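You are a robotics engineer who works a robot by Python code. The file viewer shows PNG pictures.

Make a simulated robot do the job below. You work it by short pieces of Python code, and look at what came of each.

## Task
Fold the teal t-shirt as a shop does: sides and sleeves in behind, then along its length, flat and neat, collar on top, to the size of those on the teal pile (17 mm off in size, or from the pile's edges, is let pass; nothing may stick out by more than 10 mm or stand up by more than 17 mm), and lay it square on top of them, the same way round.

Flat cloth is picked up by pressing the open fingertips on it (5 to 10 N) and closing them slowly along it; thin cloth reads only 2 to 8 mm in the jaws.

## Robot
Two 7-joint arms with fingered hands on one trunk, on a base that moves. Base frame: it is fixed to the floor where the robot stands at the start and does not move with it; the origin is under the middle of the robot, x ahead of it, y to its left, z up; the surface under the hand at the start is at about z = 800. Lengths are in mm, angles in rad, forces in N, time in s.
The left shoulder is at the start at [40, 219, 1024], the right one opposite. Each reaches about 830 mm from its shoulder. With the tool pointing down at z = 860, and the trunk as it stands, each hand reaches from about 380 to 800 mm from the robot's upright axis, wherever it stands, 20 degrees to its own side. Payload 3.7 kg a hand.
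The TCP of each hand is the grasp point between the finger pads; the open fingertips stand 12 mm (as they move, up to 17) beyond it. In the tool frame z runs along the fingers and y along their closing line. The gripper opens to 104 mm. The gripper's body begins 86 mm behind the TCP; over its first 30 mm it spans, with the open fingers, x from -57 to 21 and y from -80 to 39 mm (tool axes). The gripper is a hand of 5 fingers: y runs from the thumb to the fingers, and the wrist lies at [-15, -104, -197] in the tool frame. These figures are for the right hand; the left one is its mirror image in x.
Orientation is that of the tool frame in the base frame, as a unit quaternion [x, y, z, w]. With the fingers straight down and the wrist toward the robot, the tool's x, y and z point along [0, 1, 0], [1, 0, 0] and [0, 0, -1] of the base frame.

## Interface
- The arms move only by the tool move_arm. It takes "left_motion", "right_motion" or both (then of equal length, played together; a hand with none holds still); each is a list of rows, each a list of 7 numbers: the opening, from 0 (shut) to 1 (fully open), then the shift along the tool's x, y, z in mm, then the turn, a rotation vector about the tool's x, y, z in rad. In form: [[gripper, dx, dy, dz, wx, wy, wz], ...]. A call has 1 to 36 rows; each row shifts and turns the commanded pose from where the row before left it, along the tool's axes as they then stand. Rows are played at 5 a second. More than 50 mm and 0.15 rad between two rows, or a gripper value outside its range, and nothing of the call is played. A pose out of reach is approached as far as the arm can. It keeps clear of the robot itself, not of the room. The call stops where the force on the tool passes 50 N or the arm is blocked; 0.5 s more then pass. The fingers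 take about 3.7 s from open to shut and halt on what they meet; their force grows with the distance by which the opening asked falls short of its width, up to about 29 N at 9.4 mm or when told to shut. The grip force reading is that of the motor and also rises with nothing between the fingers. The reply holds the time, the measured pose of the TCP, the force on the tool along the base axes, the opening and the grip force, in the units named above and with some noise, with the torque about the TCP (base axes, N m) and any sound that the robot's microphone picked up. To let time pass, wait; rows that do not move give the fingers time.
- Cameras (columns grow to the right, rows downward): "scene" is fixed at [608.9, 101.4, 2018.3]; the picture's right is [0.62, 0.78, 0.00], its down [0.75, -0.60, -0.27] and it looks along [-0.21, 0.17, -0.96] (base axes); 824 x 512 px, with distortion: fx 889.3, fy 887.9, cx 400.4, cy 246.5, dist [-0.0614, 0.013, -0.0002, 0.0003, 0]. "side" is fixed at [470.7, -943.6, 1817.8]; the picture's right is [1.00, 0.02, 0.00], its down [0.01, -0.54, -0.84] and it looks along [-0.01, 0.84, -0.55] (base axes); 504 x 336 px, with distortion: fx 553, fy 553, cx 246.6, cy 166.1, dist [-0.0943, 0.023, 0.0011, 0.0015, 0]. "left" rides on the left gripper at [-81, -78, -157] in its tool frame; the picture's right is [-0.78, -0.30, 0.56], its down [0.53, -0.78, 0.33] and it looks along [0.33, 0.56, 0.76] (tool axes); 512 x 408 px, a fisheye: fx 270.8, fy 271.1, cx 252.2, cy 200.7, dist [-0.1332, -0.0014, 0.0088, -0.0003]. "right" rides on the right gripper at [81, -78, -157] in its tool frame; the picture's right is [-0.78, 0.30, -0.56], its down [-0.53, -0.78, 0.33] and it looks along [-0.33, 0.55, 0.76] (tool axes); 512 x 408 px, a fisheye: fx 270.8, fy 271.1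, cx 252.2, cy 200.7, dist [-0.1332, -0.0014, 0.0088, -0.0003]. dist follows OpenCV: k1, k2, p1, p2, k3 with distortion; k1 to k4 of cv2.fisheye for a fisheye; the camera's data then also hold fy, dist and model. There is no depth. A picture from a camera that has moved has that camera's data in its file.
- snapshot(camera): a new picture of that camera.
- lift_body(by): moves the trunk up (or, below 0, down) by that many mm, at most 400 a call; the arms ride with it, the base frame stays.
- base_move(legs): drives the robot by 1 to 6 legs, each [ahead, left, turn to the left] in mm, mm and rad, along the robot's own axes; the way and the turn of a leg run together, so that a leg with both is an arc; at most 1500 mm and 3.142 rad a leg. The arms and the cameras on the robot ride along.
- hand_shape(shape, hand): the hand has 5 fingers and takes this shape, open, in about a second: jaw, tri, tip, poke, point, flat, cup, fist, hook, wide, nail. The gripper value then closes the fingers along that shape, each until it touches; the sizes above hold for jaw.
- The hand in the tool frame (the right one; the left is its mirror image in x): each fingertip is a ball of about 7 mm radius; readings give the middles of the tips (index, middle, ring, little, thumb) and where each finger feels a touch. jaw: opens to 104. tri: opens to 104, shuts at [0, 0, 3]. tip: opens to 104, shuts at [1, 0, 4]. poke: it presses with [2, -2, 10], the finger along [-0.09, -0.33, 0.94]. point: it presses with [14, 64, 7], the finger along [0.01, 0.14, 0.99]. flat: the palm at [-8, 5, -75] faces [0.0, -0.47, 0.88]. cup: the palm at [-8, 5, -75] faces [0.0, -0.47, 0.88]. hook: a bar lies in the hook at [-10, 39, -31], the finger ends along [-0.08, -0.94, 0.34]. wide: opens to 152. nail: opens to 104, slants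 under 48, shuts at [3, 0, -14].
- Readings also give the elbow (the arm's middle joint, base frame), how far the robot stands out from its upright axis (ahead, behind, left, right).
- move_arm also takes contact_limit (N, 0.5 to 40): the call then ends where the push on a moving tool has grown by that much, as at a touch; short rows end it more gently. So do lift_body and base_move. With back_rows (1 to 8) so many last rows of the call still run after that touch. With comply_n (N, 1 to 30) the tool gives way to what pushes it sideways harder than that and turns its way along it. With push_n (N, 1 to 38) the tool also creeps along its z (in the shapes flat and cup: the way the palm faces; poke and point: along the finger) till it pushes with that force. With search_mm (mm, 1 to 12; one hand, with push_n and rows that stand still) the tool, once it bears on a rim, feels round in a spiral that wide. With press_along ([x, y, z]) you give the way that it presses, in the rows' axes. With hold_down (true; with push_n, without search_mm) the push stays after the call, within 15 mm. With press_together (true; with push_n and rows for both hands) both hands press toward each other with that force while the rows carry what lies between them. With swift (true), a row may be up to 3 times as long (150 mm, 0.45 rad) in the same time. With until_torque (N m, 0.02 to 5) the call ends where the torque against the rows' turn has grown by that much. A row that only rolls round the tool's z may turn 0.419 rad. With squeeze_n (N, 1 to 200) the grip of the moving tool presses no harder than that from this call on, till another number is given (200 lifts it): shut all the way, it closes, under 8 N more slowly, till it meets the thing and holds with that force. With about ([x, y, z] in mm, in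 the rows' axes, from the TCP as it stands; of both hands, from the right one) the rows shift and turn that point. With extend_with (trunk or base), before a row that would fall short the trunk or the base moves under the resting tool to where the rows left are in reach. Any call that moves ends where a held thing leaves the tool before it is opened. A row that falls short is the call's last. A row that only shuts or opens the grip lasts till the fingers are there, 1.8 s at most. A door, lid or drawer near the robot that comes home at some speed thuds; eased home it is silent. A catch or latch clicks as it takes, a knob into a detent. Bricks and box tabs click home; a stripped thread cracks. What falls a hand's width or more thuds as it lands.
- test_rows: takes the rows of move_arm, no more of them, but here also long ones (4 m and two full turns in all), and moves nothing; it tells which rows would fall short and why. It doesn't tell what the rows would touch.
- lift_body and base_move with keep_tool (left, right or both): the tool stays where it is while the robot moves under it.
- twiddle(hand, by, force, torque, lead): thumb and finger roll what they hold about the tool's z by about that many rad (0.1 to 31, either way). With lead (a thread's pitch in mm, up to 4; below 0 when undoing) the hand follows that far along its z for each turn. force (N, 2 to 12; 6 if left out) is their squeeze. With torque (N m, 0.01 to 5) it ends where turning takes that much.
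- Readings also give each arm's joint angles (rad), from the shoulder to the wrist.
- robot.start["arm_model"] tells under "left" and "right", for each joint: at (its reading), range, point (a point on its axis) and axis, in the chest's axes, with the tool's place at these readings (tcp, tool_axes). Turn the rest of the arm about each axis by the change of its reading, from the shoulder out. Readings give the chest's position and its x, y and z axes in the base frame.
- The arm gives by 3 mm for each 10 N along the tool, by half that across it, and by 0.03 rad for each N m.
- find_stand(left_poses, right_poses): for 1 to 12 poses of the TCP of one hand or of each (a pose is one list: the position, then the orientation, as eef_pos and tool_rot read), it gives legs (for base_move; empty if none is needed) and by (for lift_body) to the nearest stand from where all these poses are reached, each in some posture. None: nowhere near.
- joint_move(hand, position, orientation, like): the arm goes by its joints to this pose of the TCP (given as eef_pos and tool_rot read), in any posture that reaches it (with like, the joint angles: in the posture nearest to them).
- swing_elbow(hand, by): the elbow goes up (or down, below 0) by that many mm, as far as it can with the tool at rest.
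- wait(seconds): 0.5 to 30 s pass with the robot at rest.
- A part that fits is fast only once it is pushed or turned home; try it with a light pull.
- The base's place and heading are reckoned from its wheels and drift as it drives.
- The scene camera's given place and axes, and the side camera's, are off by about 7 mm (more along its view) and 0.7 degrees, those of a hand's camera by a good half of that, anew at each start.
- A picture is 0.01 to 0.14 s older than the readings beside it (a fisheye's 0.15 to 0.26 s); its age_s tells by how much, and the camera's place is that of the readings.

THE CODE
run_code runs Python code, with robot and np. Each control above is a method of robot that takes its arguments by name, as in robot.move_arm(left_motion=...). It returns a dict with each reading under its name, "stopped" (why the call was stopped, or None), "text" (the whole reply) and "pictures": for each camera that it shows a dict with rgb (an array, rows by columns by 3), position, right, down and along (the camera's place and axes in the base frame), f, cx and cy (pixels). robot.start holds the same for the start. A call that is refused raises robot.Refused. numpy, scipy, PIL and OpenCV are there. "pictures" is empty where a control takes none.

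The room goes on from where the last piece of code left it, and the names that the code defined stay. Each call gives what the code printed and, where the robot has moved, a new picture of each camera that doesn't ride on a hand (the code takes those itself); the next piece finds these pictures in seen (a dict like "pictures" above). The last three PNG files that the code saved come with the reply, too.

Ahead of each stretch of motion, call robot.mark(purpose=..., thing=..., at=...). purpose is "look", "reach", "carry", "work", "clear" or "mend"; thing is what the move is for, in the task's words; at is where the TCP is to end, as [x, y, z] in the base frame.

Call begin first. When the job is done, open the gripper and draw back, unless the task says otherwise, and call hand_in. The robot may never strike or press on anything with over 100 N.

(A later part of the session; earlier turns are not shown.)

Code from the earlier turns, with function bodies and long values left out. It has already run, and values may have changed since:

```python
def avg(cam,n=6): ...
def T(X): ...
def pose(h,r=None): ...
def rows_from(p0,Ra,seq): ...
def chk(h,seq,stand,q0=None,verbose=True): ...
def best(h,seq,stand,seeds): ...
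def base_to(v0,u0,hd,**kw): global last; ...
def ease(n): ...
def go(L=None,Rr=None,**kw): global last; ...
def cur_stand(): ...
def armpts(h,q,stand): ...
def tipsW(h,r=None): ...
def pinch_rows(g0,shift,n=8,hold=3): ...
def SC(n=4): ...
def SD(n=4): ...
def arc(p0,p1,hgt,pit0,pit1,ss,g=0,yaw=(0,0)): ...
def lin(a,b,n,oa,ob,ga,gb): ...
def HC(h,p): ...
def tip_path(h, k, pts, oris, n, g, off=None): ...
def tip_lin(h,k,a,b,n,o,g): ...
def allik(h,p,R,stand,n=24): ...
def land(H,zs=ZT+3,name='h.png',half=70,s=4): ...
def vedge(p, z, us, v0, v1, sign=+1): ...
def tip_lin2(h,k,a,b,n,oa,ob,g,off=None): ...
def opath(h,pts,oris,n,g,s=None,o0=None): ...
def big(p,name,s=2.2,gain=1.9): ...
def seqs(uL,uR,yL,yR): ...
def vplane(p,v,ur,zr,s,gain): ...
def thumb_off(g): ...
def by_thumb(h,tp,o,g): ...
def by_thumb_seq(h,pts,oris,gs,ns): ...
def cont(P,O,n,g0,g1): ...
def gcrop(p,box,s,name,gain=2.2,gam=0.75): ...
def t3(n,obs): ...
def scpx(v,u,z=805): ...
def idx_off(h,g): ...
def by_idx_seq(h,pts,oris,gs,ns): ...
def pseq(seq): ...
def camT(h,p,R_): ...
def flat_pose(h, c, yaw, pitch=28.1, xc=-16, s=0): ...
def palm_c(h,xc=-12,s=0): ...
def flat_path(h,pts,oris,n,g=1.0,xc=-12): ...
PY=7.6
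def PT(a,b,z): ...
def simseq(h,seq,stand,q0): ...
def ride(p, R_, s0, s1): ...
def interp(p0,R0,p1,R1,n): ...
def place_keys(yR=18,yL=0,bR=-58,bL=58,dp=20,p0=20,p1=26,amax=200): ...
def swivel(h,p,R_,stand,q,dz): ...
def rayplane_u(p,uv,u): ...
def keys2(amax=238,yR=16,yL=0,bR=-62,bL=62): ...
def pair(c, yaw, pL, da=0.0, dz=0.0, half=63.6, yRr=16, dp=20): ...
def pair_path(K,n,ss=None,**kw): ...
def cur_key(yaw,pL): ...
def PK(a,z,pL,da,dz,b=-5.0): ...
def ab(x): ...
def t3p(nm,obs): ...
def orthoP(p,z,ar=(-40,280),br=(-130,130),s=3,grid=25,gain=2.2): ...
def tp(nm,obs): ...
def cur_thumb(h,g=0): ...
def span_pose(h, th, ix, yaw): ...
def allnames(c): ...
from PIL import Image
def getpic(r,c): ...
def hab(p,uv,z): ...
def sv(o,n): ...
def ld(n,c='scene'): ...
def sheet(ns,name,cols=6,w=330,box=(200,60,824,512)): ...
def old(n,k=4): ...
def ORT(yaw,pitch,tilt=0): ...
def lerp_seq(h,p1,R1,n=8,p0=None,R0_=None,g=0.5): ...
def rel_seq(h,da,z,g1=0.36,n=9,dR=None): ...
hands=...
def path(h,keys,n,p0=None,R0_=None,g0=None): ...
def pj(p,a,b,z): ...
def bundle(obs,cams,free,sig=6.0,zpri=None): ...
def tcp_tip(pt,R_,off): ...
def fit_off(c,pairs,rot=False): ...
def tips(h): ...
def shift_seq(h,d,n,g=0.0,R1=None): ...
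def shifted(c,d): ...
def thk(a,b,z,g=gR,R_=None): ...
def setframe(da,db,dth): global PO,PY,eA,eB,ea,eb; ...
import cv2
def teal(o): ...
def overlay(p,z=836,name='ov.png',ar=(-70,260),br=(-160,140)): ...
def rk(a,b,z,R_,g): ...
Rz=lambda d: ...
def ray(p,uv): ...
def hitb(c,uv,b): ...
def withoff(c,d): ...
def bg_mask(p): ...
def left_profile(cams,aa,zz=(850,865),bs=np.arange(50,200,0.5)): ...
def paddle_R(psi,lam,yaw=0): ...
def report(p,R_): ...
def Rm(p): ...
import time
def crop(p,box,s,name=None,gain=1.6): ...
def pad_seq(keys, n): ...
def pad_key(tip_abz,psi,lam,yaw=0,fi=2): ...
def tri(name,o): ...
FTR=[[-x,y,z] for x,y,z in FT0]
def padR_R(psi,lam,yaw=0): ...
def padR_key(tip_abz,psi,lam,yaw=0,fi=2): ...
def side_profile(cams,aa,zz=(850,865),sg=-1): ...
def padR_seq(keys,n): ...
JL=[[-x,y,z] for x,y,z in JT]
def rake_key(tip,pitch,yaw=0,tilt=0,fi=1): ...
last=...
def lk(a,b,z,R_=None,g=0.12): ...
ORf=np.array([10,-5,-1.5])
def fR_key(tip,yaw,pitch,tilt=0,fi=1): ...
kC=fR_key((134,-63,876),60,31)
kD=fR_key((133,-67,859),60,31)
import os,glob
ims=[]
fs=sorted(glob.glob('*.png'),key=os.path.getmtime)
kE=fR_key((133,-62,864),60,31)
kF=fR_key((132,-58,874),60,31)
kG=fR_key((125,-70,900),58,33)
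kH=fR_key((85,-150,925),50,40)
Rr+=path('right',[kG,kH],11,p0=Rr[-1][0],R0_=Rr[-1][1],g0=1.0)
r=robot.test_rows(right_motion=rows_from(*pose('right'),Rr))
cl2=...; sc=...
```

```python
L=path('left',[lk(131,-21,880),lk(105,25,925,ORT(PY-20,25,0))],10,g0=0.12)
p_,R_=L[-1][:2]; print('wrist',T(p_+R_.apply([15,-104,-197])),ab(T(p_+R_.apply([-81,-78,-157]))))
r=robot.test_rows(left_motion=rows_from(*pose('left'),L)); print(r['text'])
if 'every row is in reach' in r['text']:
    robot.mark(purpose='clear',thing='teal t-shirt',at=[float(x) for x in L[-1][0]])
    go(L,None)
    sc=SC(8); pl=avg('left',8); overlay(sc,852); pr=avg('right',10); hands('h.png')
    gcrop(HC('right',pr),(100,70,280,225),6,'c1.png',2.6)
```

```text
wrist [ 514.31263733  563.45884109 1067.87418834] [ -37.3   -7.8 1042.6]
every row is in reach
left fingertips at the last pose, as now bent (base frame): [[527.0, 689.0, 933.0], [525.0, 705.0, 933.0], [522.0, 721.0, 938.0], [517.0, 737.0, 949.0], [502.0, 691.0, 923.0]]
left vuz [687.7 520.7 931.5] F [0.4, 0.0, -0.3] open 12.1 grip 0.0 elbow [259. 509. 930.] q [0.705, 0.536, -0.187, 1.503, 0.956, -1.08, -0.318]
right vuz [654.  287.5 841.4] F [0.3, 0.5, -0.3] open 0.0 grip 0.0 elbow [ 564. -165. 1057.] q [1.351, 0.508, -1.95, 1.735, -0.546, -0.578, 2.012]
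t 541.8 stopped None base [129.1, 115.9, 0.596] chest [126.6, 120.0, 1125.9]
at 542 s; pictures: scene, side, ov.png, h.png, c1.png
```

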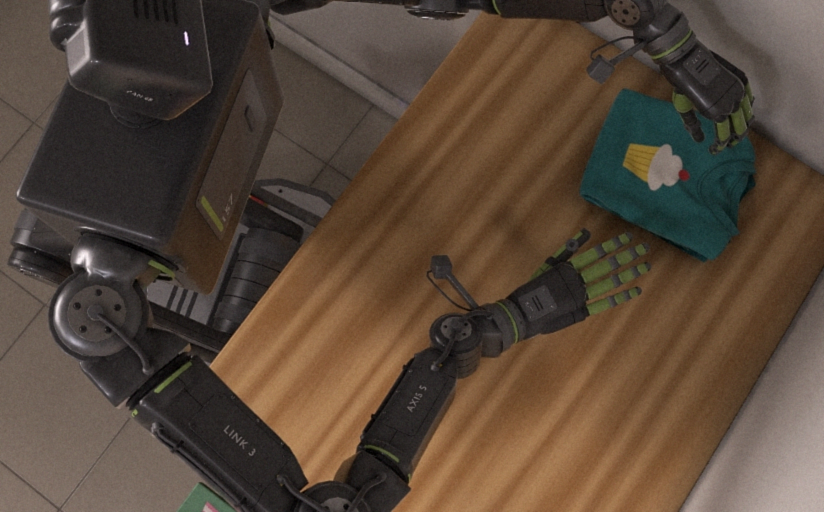

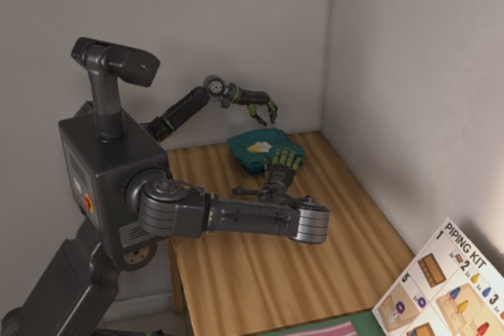

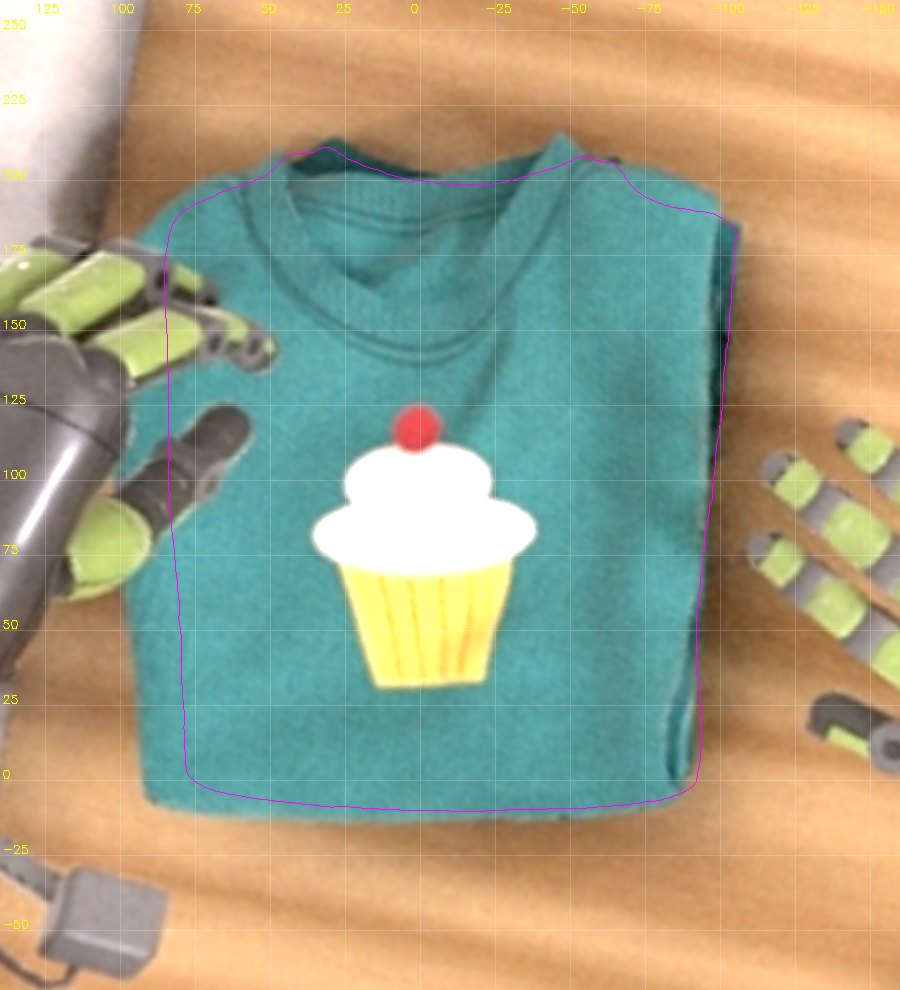

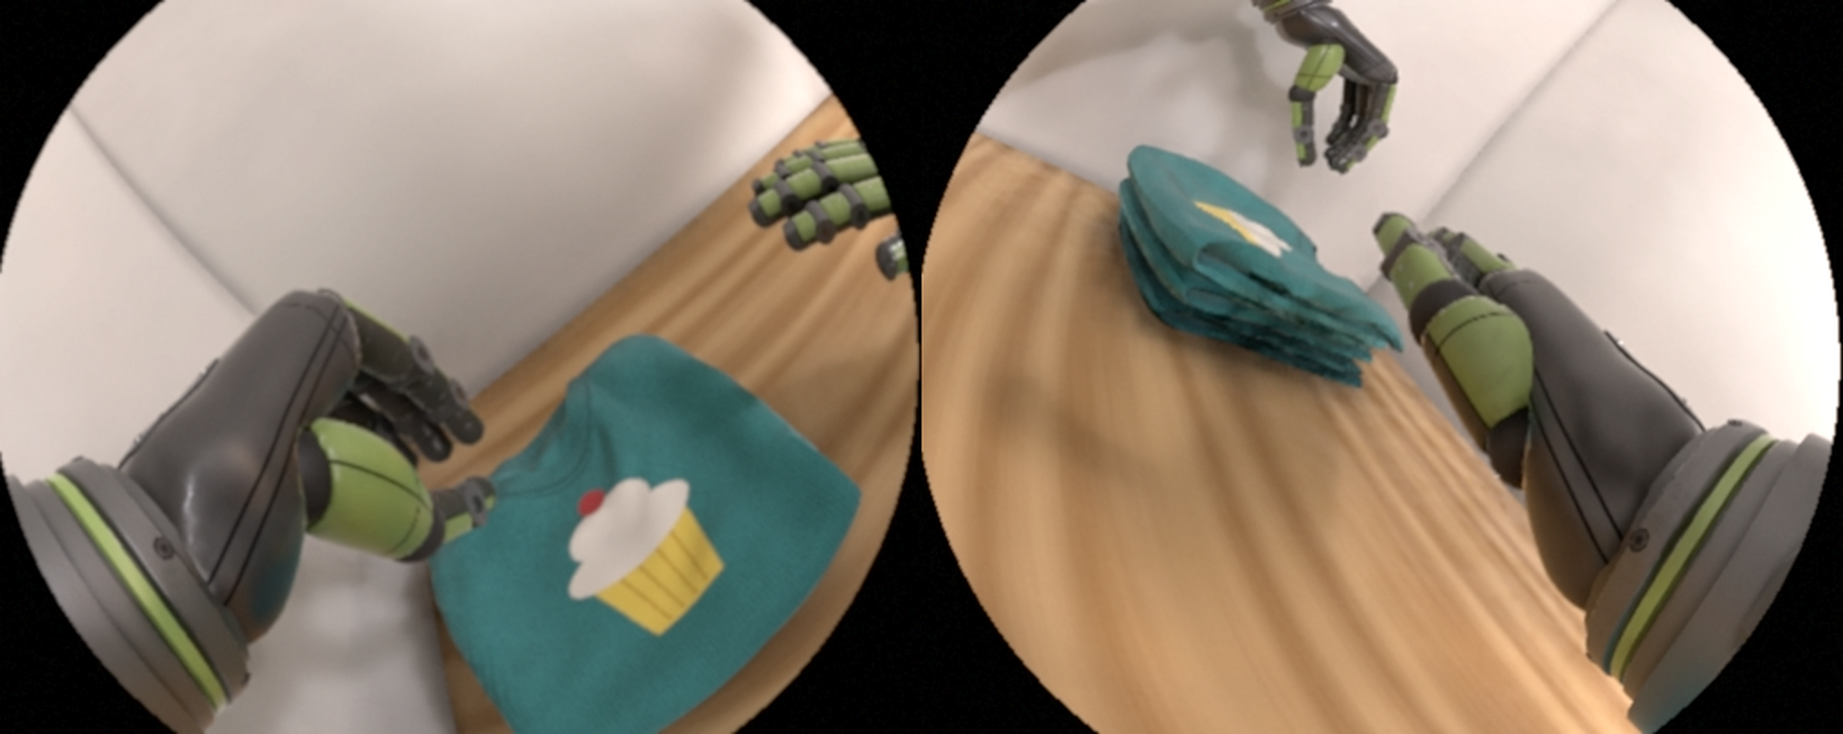

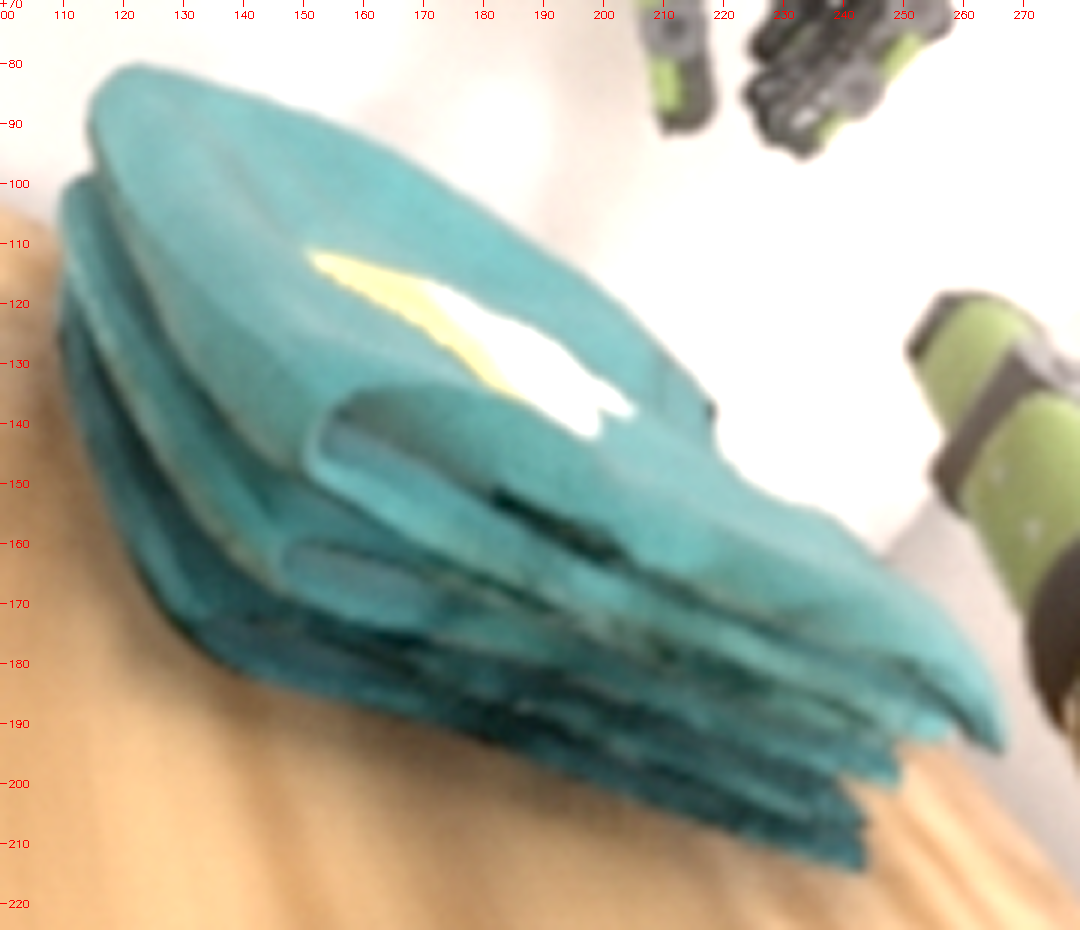

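```python
pk1,Rk=rake_key((238,-58,892),-13,-14); pk,Rk=rake_key((237,-69,850),-13,-14)
L=path('left',[(T(pk1),Rk,1.0),(T(pk),Rk,1.0)],18,g0=0.12)
L=[(p_,R_,float(np.interp(i,[0,12],[0.2,1.0]))) for i,(p_,R_,g) in enumerate(L)]
for p_,R_,g in L[1::2]: print(round(g,2),[tuple(int(x) for x in np.round(ab(T(p_+R_.apply(JL[i]))))) for i in (0,1,2,4)],np.round(ab(T(p_+R_.apply([-81,-78,-157])))))
r=robot.test_rows(left_motion=rows_from(*pose('left'),L)); print(r['text'])
print(tips('right'))
```

```text
0.27 [(181, -13, 950), (187, 3, 949), (192, 19, 953), (78, 30, 908)] [ -18.  -21. 1050.]
0.4 [(195, -25, 944), (201, -9, 943), (206, 8, 947), (89, 18, 912)] [   4.  -38. 1060.]
0.53 [(209, -38, 936), (215, -21, 935), (220, -5, 939), (100, 4, 916)] [  30.  -58. 1069.]
0.67 [(221, -50, 926), (226, -34, 925), (232, -18, 929), (109, -10, 919)] [  58.  -78. 1077.]
0.8 [(230, -61, 915), (234, -45, 914), (240, -28, 918), (117, -23, 921)] [  84.  -96. 1081.]
0.93 [(234, -70, 903), (238, -53, 902), (244, -37, 905), (122, -34, 921)] [ 107. -113. 1081.]
1.0 [(234, -76, 891), (238, -60, 890), (244, -44, 893), (123, -42, 918)] [ 122. -125. 1077.]
1.0 [(234, -82, 871), (238, -65, 870), (244, -49, 874), (123, -48, 899)] [ 121. -131. 1058.]
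1.0 [(233, -86, 851), (237, -69, 850), (243, -53, 854), (122, -52, 879)] [ 120. -135. 1038.]
every row is in reach
left fingertips at the last pose, as now bent (base frame): [[619.0, 639.0, 861.0], [615.0, 656.0, 861.0], [613.0, 672.0, 864.0], [614.0, 688.0, 876.0], [592.0, 639.0, 868.0]]
[[  70.9 -147.9  921.2]
 [  94.9 -154.6  924.6]
 [ 106.3 -175.5  922.2]
 [ 108.6 -209.2  917.8]
 [  20.7 -164.7  912.7]]
at 542 s; pictures: scene, side
```

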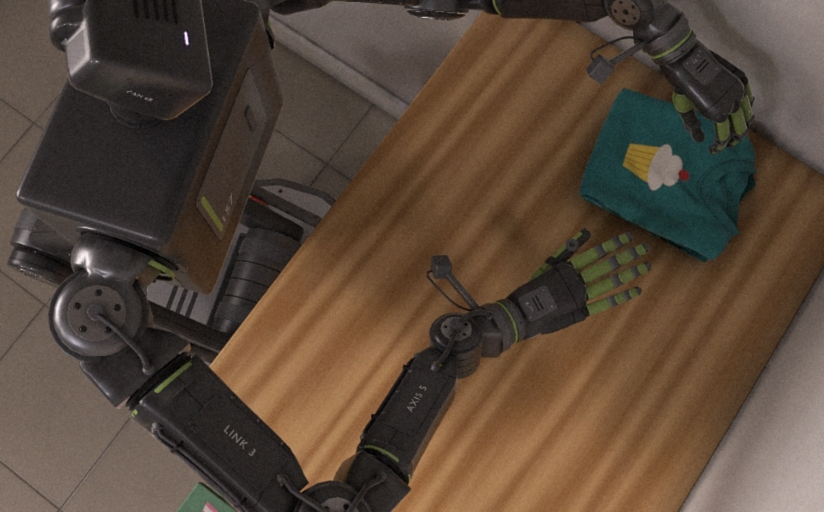

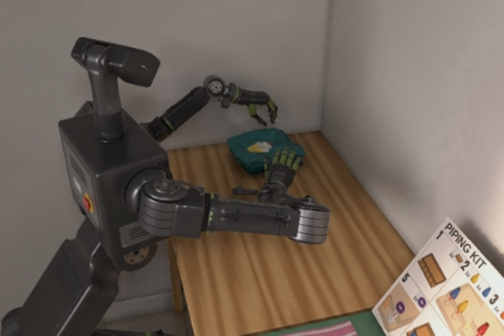

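```python
robot.mark(purpose='reach',thing='right shoulder of the teal t-shirt',at=[float(x) for x in pk])
go(L,None); print(tips('left'))
if last['left_opening']>90 and not last['stopped']:
    pk2,_=rake_key((214,-67,850),-13,-14); pk3,_=rake_key((189,-56,852),-13,-14)
    L=path('left',[(T(pk2),Rk,1.0),(T(pk3),Rk,1.0)],11,g0=1.0)
    robot.mark(purpose='work',thing='right shoulder of the teal t-shirt',at=[float(x) for x in pk3])
    go(L,None,contact_limit=3.0); print(tips('left')); print([l for l in last['text'].split('\n') if 'touch' in l])
    sc=SC(6); pl=avg('left',6); overlay(sc,852); pr=avg('right',8); hands('h.png')
```

```text
left vuz [762.8 445.7 868. ] F [0.1, -0.1, -0.3] open 103.0 grip 0.0 elbow [ 414.  410. 1060.] q [1.306, 0.087, -0.552, 0.485, 0.639, -1.299, -0.202]
right vuz [654.2 287.  841.5] F [0.3, 0.2, -0.1] open 0.0 grip 0.1 elbow [ 564. -166. 1057.] q [1.353, 0.51, -1.95, 1.738, -0.545, -0.579, 2.011]
t 546.4 stopped None base [129.1, 115.9, 0.596] chest [127.7, 119.8, 1126.0]
[[231.8 -85.3 852.3]
 [235.8 -68.8 850.9]
 [242.1 -53.3 854.7]
 [248.3 -39.  874. ]
 [124.2 -51.2 879.8]]
left vuz [713.3 449.  868.5] F [0.0, 0.0, 0.3] open 103.0 grip 0.0 elbow [ 374.  450. 1001.] q [1.098, 0.246, -0.529, 0.979, 0.651, -1.504, -0.07]
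right vuz [654.2 287.1 841.5] F [0.2, 0.3, -0.3] open 0.0 grip 0.0 elbow [ 564. -166. 1057.] q [1.353, 0.51, -1.95, 1.737, -0.545, -0.579, 2.011]
t 549.7 stopped None base [129.1, 115.9, 0.596] chest [127.5, 119.8, 1126.0]
[[183.7 -72.7 852.5]
 [187.6 -56.3 851.1]
 [194.  -40.8 854.9]
 [200.3 -26.5 874. ]
 [ 76.1 -38.6 880.6]]
[]
at 550 s; pictures: scene, side, ov.png, h.png
```

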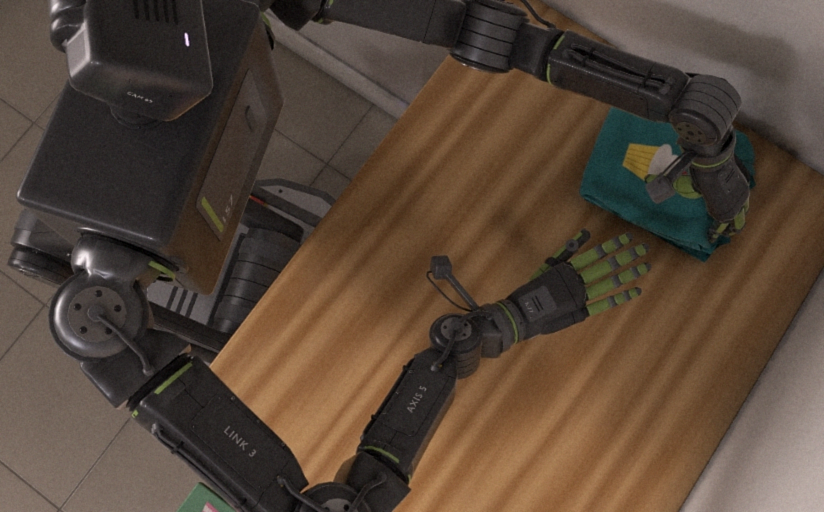

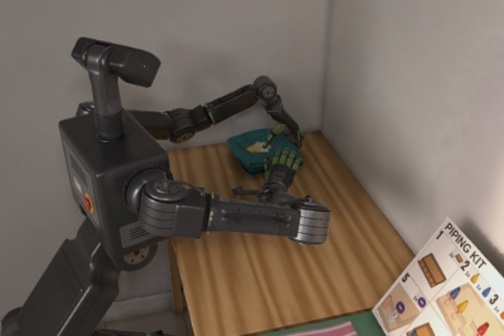

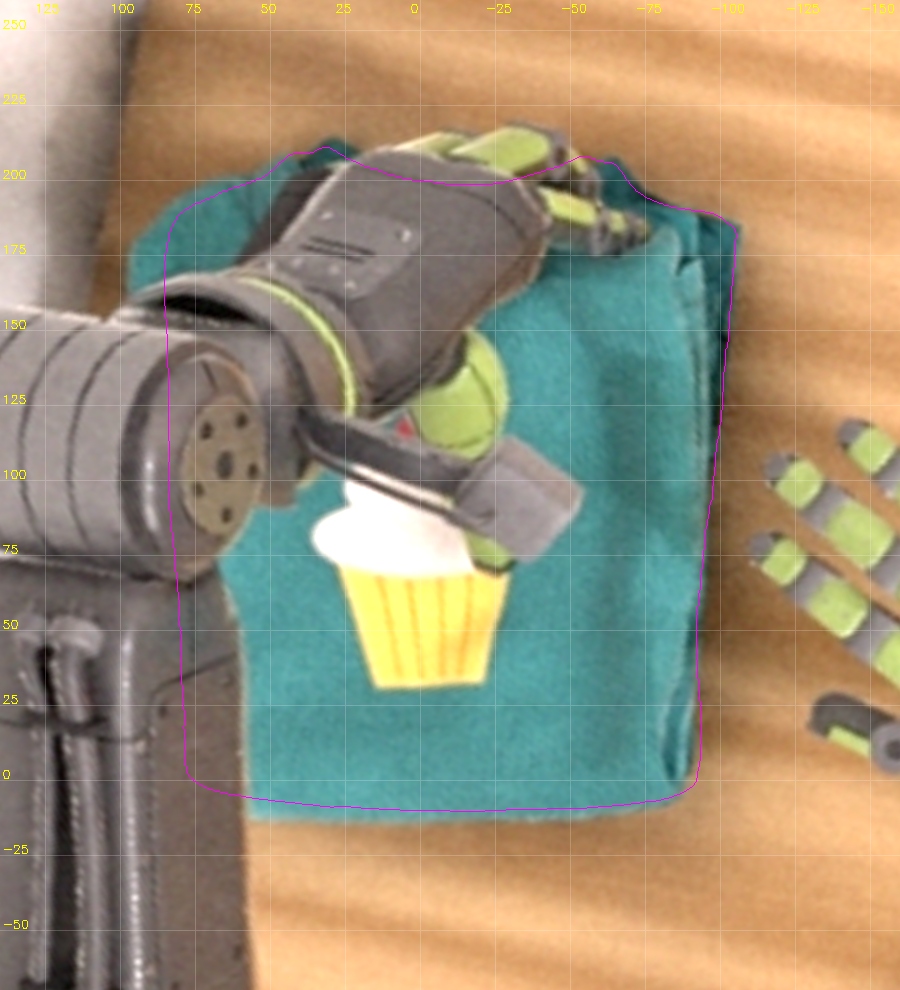

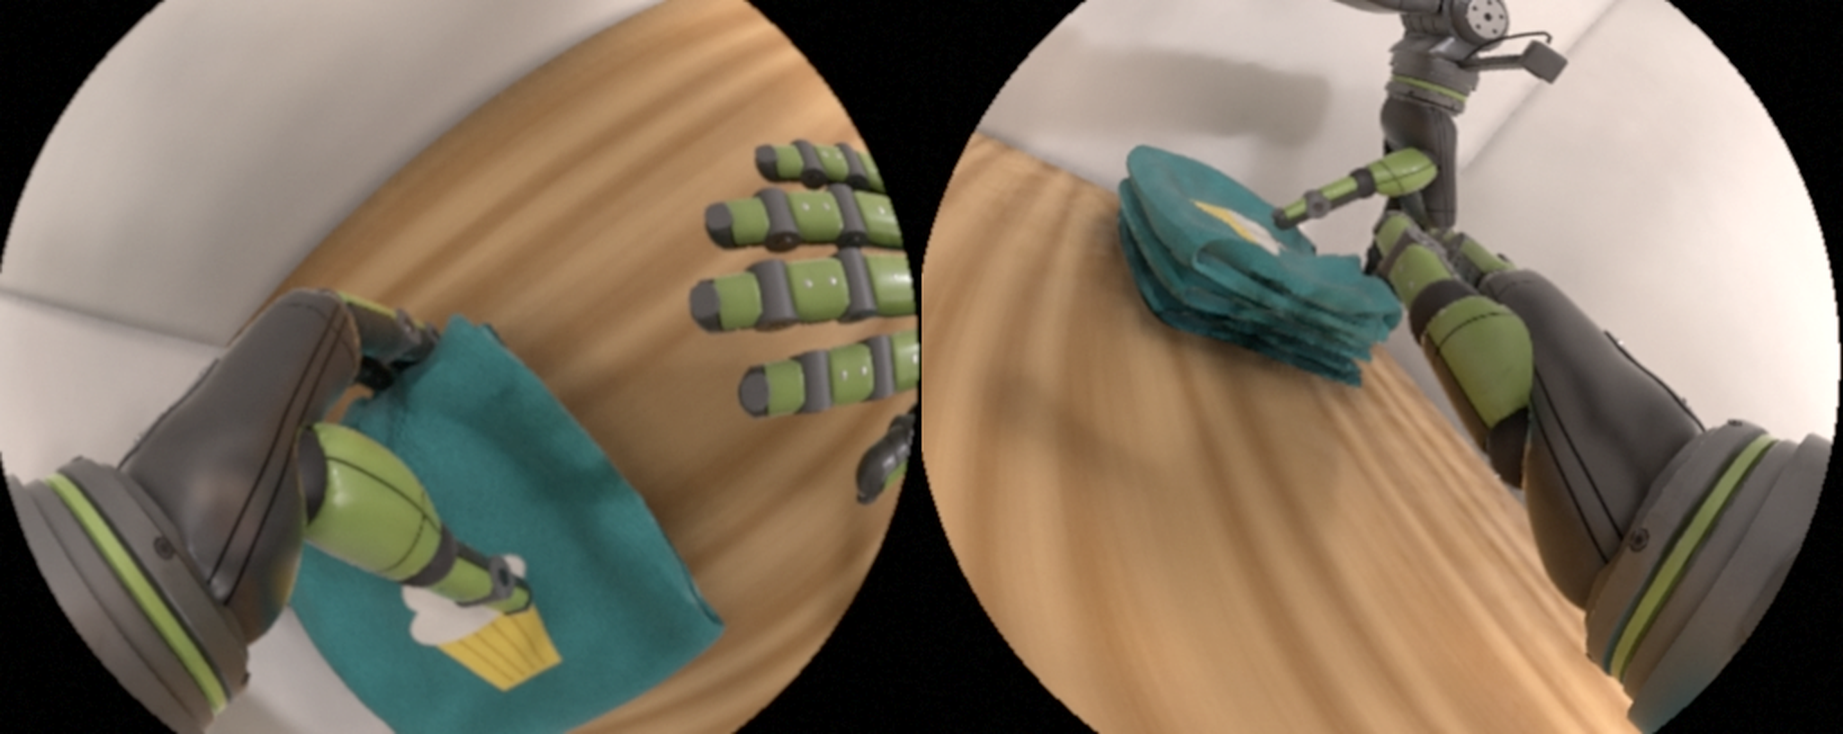

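```python
p0,Rr0=pose('left')[:2]; q=ab(T(p0))
L=path('left',[(PT(q[0]+3,q[1],q[2]+24),Rr0,1.0),(PT(20,40,960),ORT(PY-10,12,0),1.0)],16,g0=1.0)
for p_,R_,g in L[::2]+[L[-1]]: print([tuple(int(x) for x in np.round(ab(T(p_+R_.apply(JL[i]))))) for i in (0,1,2,4)],np.round(T(p_+R_.apply([15,-104,-197]))))
print([np.round(o[3]) for o in simseq('left',L,cur_stand(),last['left_joint angles'])[::5]])
r=robot.test_rows(left_motion=rows_from(*pose('left'),L)); print(r['text'])
if 'every row is in reach' in r['text']:
    robot.mark(purpose='clear',thing='right shoulder of the teal t-shirt',at=[float(x) for x in L[-1][0]])
    go(L,None)
    sc=SC(8); pl=avg('left',8); pr=avg('right',10); sd=SD(6)
    overlay(sc,852); hands('h.png'); gcrop(HC('right',pr),(100,70,280,225),6,'c1.png',2.6)
```

```text
[(187, -73, 861), (190, -57, 860), (196, -41, 864), (76, -40, 888)] [ 659.  467. 1092.]
[(188, -73, 879), (192, -56, 878), (198, -40, 882), (77, -39, 906)] [ 658.  468. 1109.]
[(187, -68, 898), (190, -52, 897), (196, -36, 901), (74, -36, 917)] [ 641.  471. 1121.]
[(178, -59, 918), (182, -42, 917), (187, -26, 921), (64, -27, 929)] [ 614.  477. 1131.]
[(162, -44, 937), (165, -27, 936), (170, -11, 940), (46, -14, 939)] [ 579.  487. 1138.]
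[(139, -25, 952), (142, -8, 951), (146, 8, 956), (23, 4, 945)] [ 538.  500. 1140.]
[(112, -4, 962), (116, 13, 962), (119, 29, 966), (-2, 24, 947)] [ 497.  514. 1139.]
[(87, 16, 968), (90, 32, 967), (94, 49, 971), (-27, 42, 947)] [ 459.  527. 1134.]
[(76, 24, 969), (80, 41, 968), (83, 57, 972), (-37, 50, 946)] [ 443.  533. 1131.]
[array([ 379.,  449., 1005.]), array([364., 467., 999.]), array([303., 506., 964.]), array([223., 534., 937.])]
every row is in reach
left fingertips at the last pose, as now bent (base frame): [[471.0, 675.0, 969.0], [468.0, 692.0, 968.0], [463.0, 707.0, 972.0], [453.0, 721.0, 990.0], [361.0, 647.0, 946.0]]
left vuz [586.3 520.6 959.8] F [0.6, -0.1, 0.0] open 103.0 grip 0.0 elbow [221. 538. 941.] q [0.648, 0.686, -0.138, 1.871, 0.848, -1.478, 0.077]
right vuz [654.3 287.6 841.3] F [0.3, 0.3, -0.3] open 0.0 grip 0.1 elbow [ 564. -165. 1057.] q [1.351, 0.508, -1.95, 1.733, -0.546, -0.576, 2.012]
t 553.5 stopped None base [129.1, 115.9, 0.596] chest [126.6, 119.8, 1125.7]
at 554 s; pictures: scene, side, ov.png, h.png, c1.png
```

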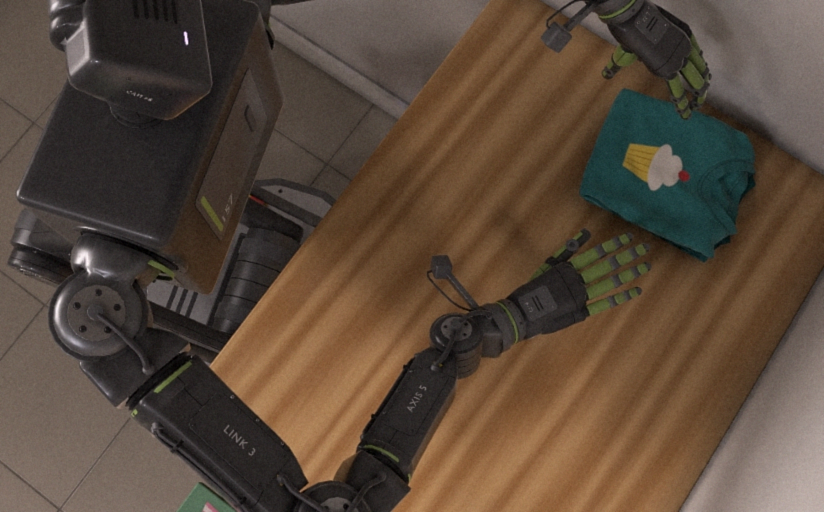

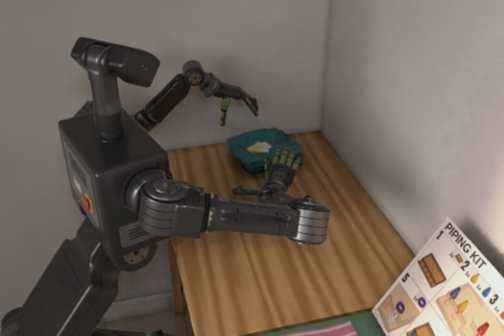

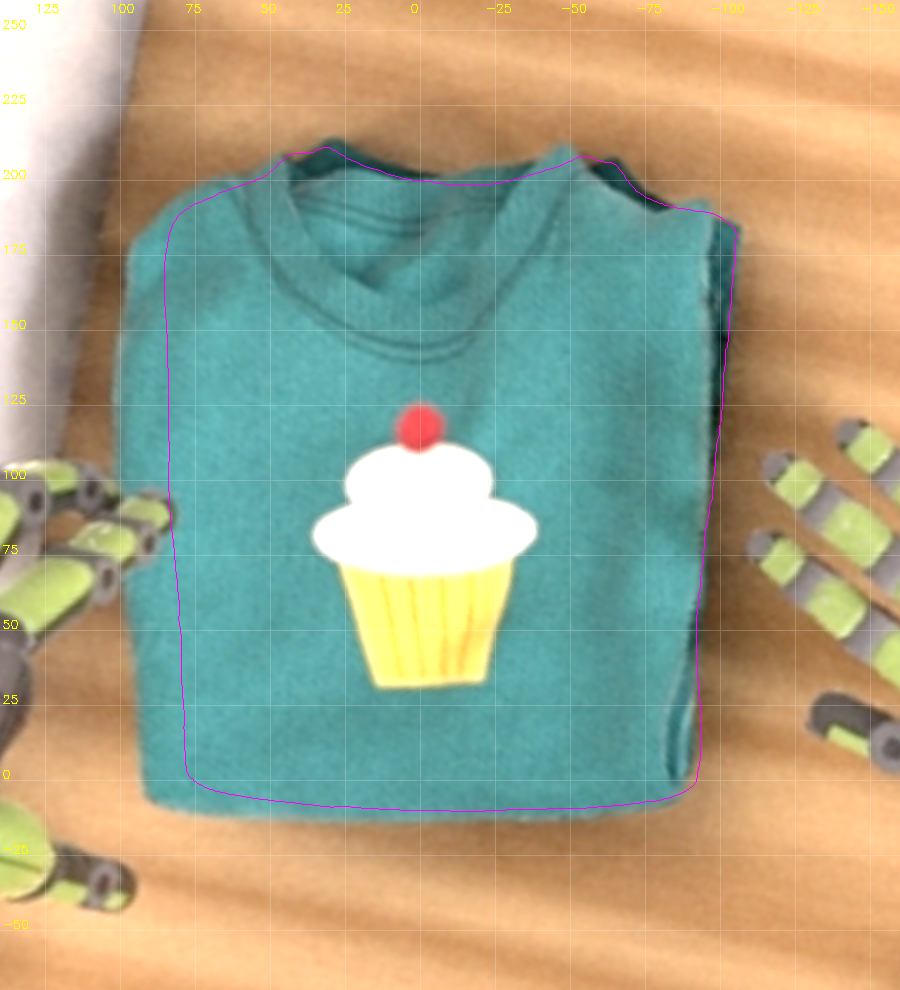

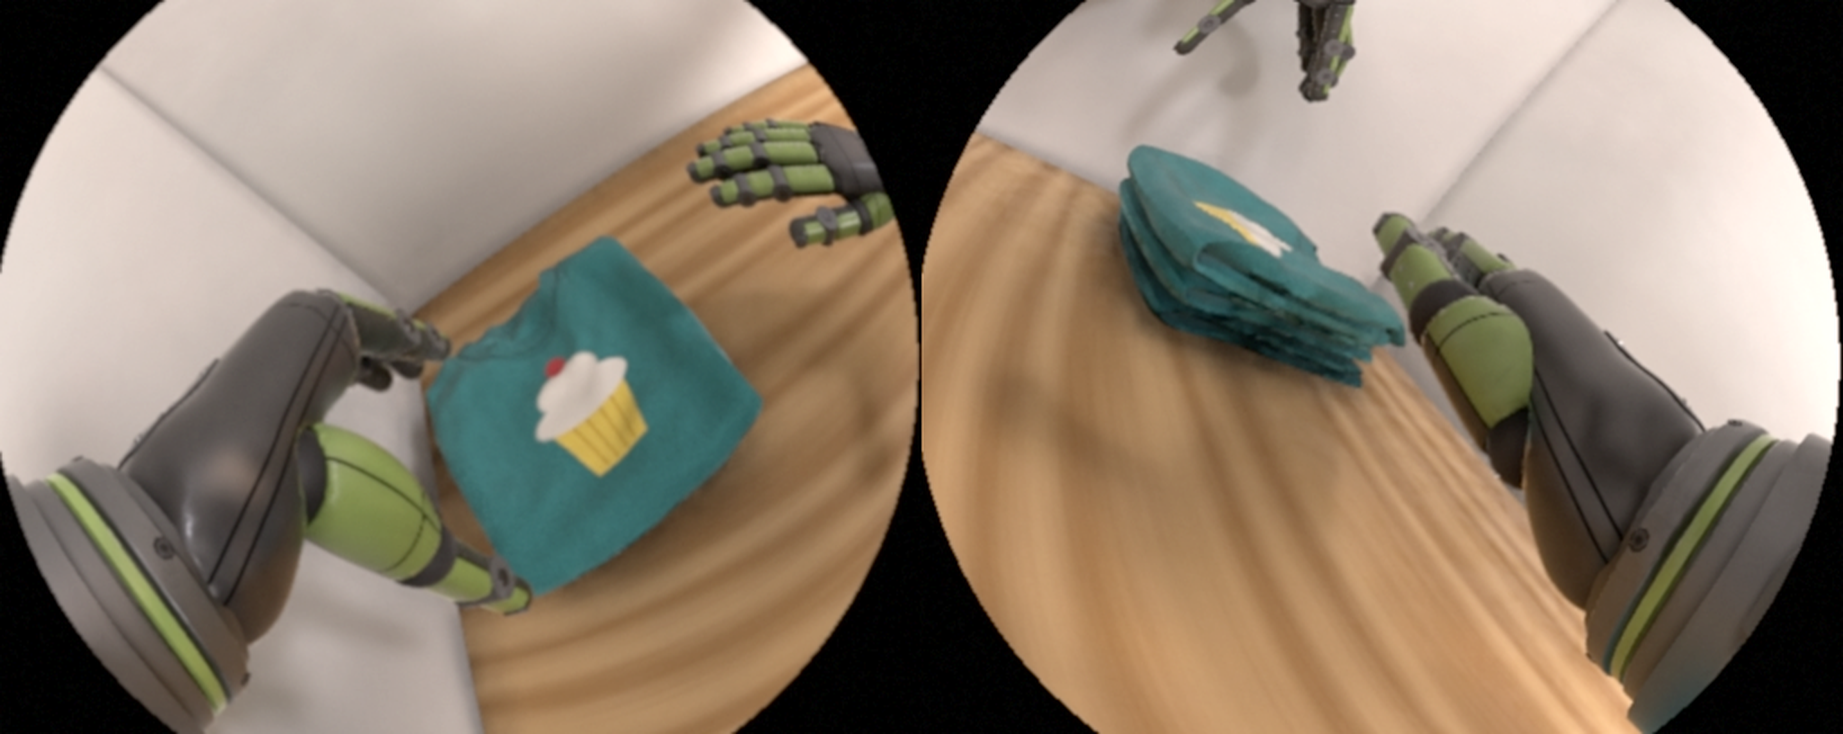

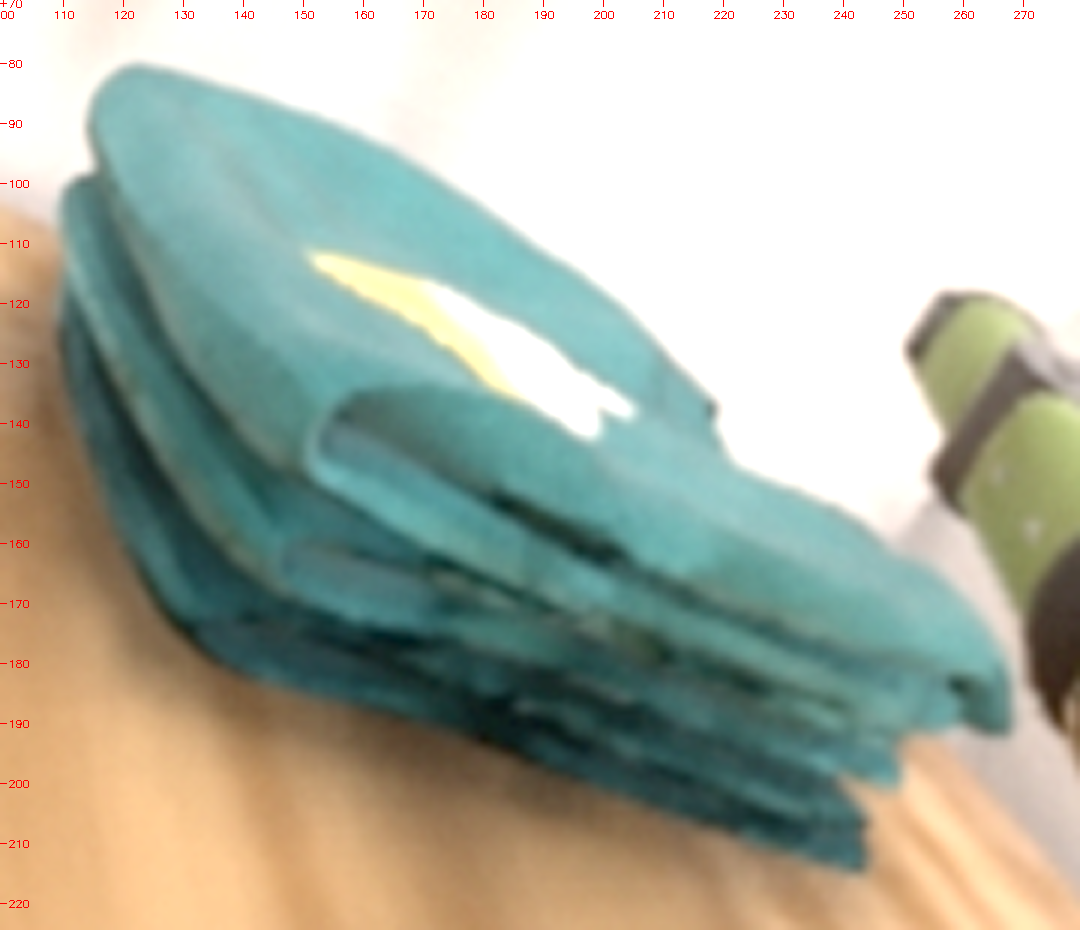

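```python
cl=HC('left',pl); cr=HC('right',pr)
gcrop(cl,(230,120,430,340),5,'c1.png',2.0); gcrop(sc,(575,80,770,270),6,'c2.png',1.8); gcrop(sd,(220,120,315,180),12,'c3.png',2.8)
print(ab(T(np.array(cr['position']))),ab(T(np.array(cl['position']))))
```

```text
[-122.5 -272.2  911.7] [-101.   -18.9 1096.2]
at 554 s; pictures: c1.png, c2.png, c3.png
```

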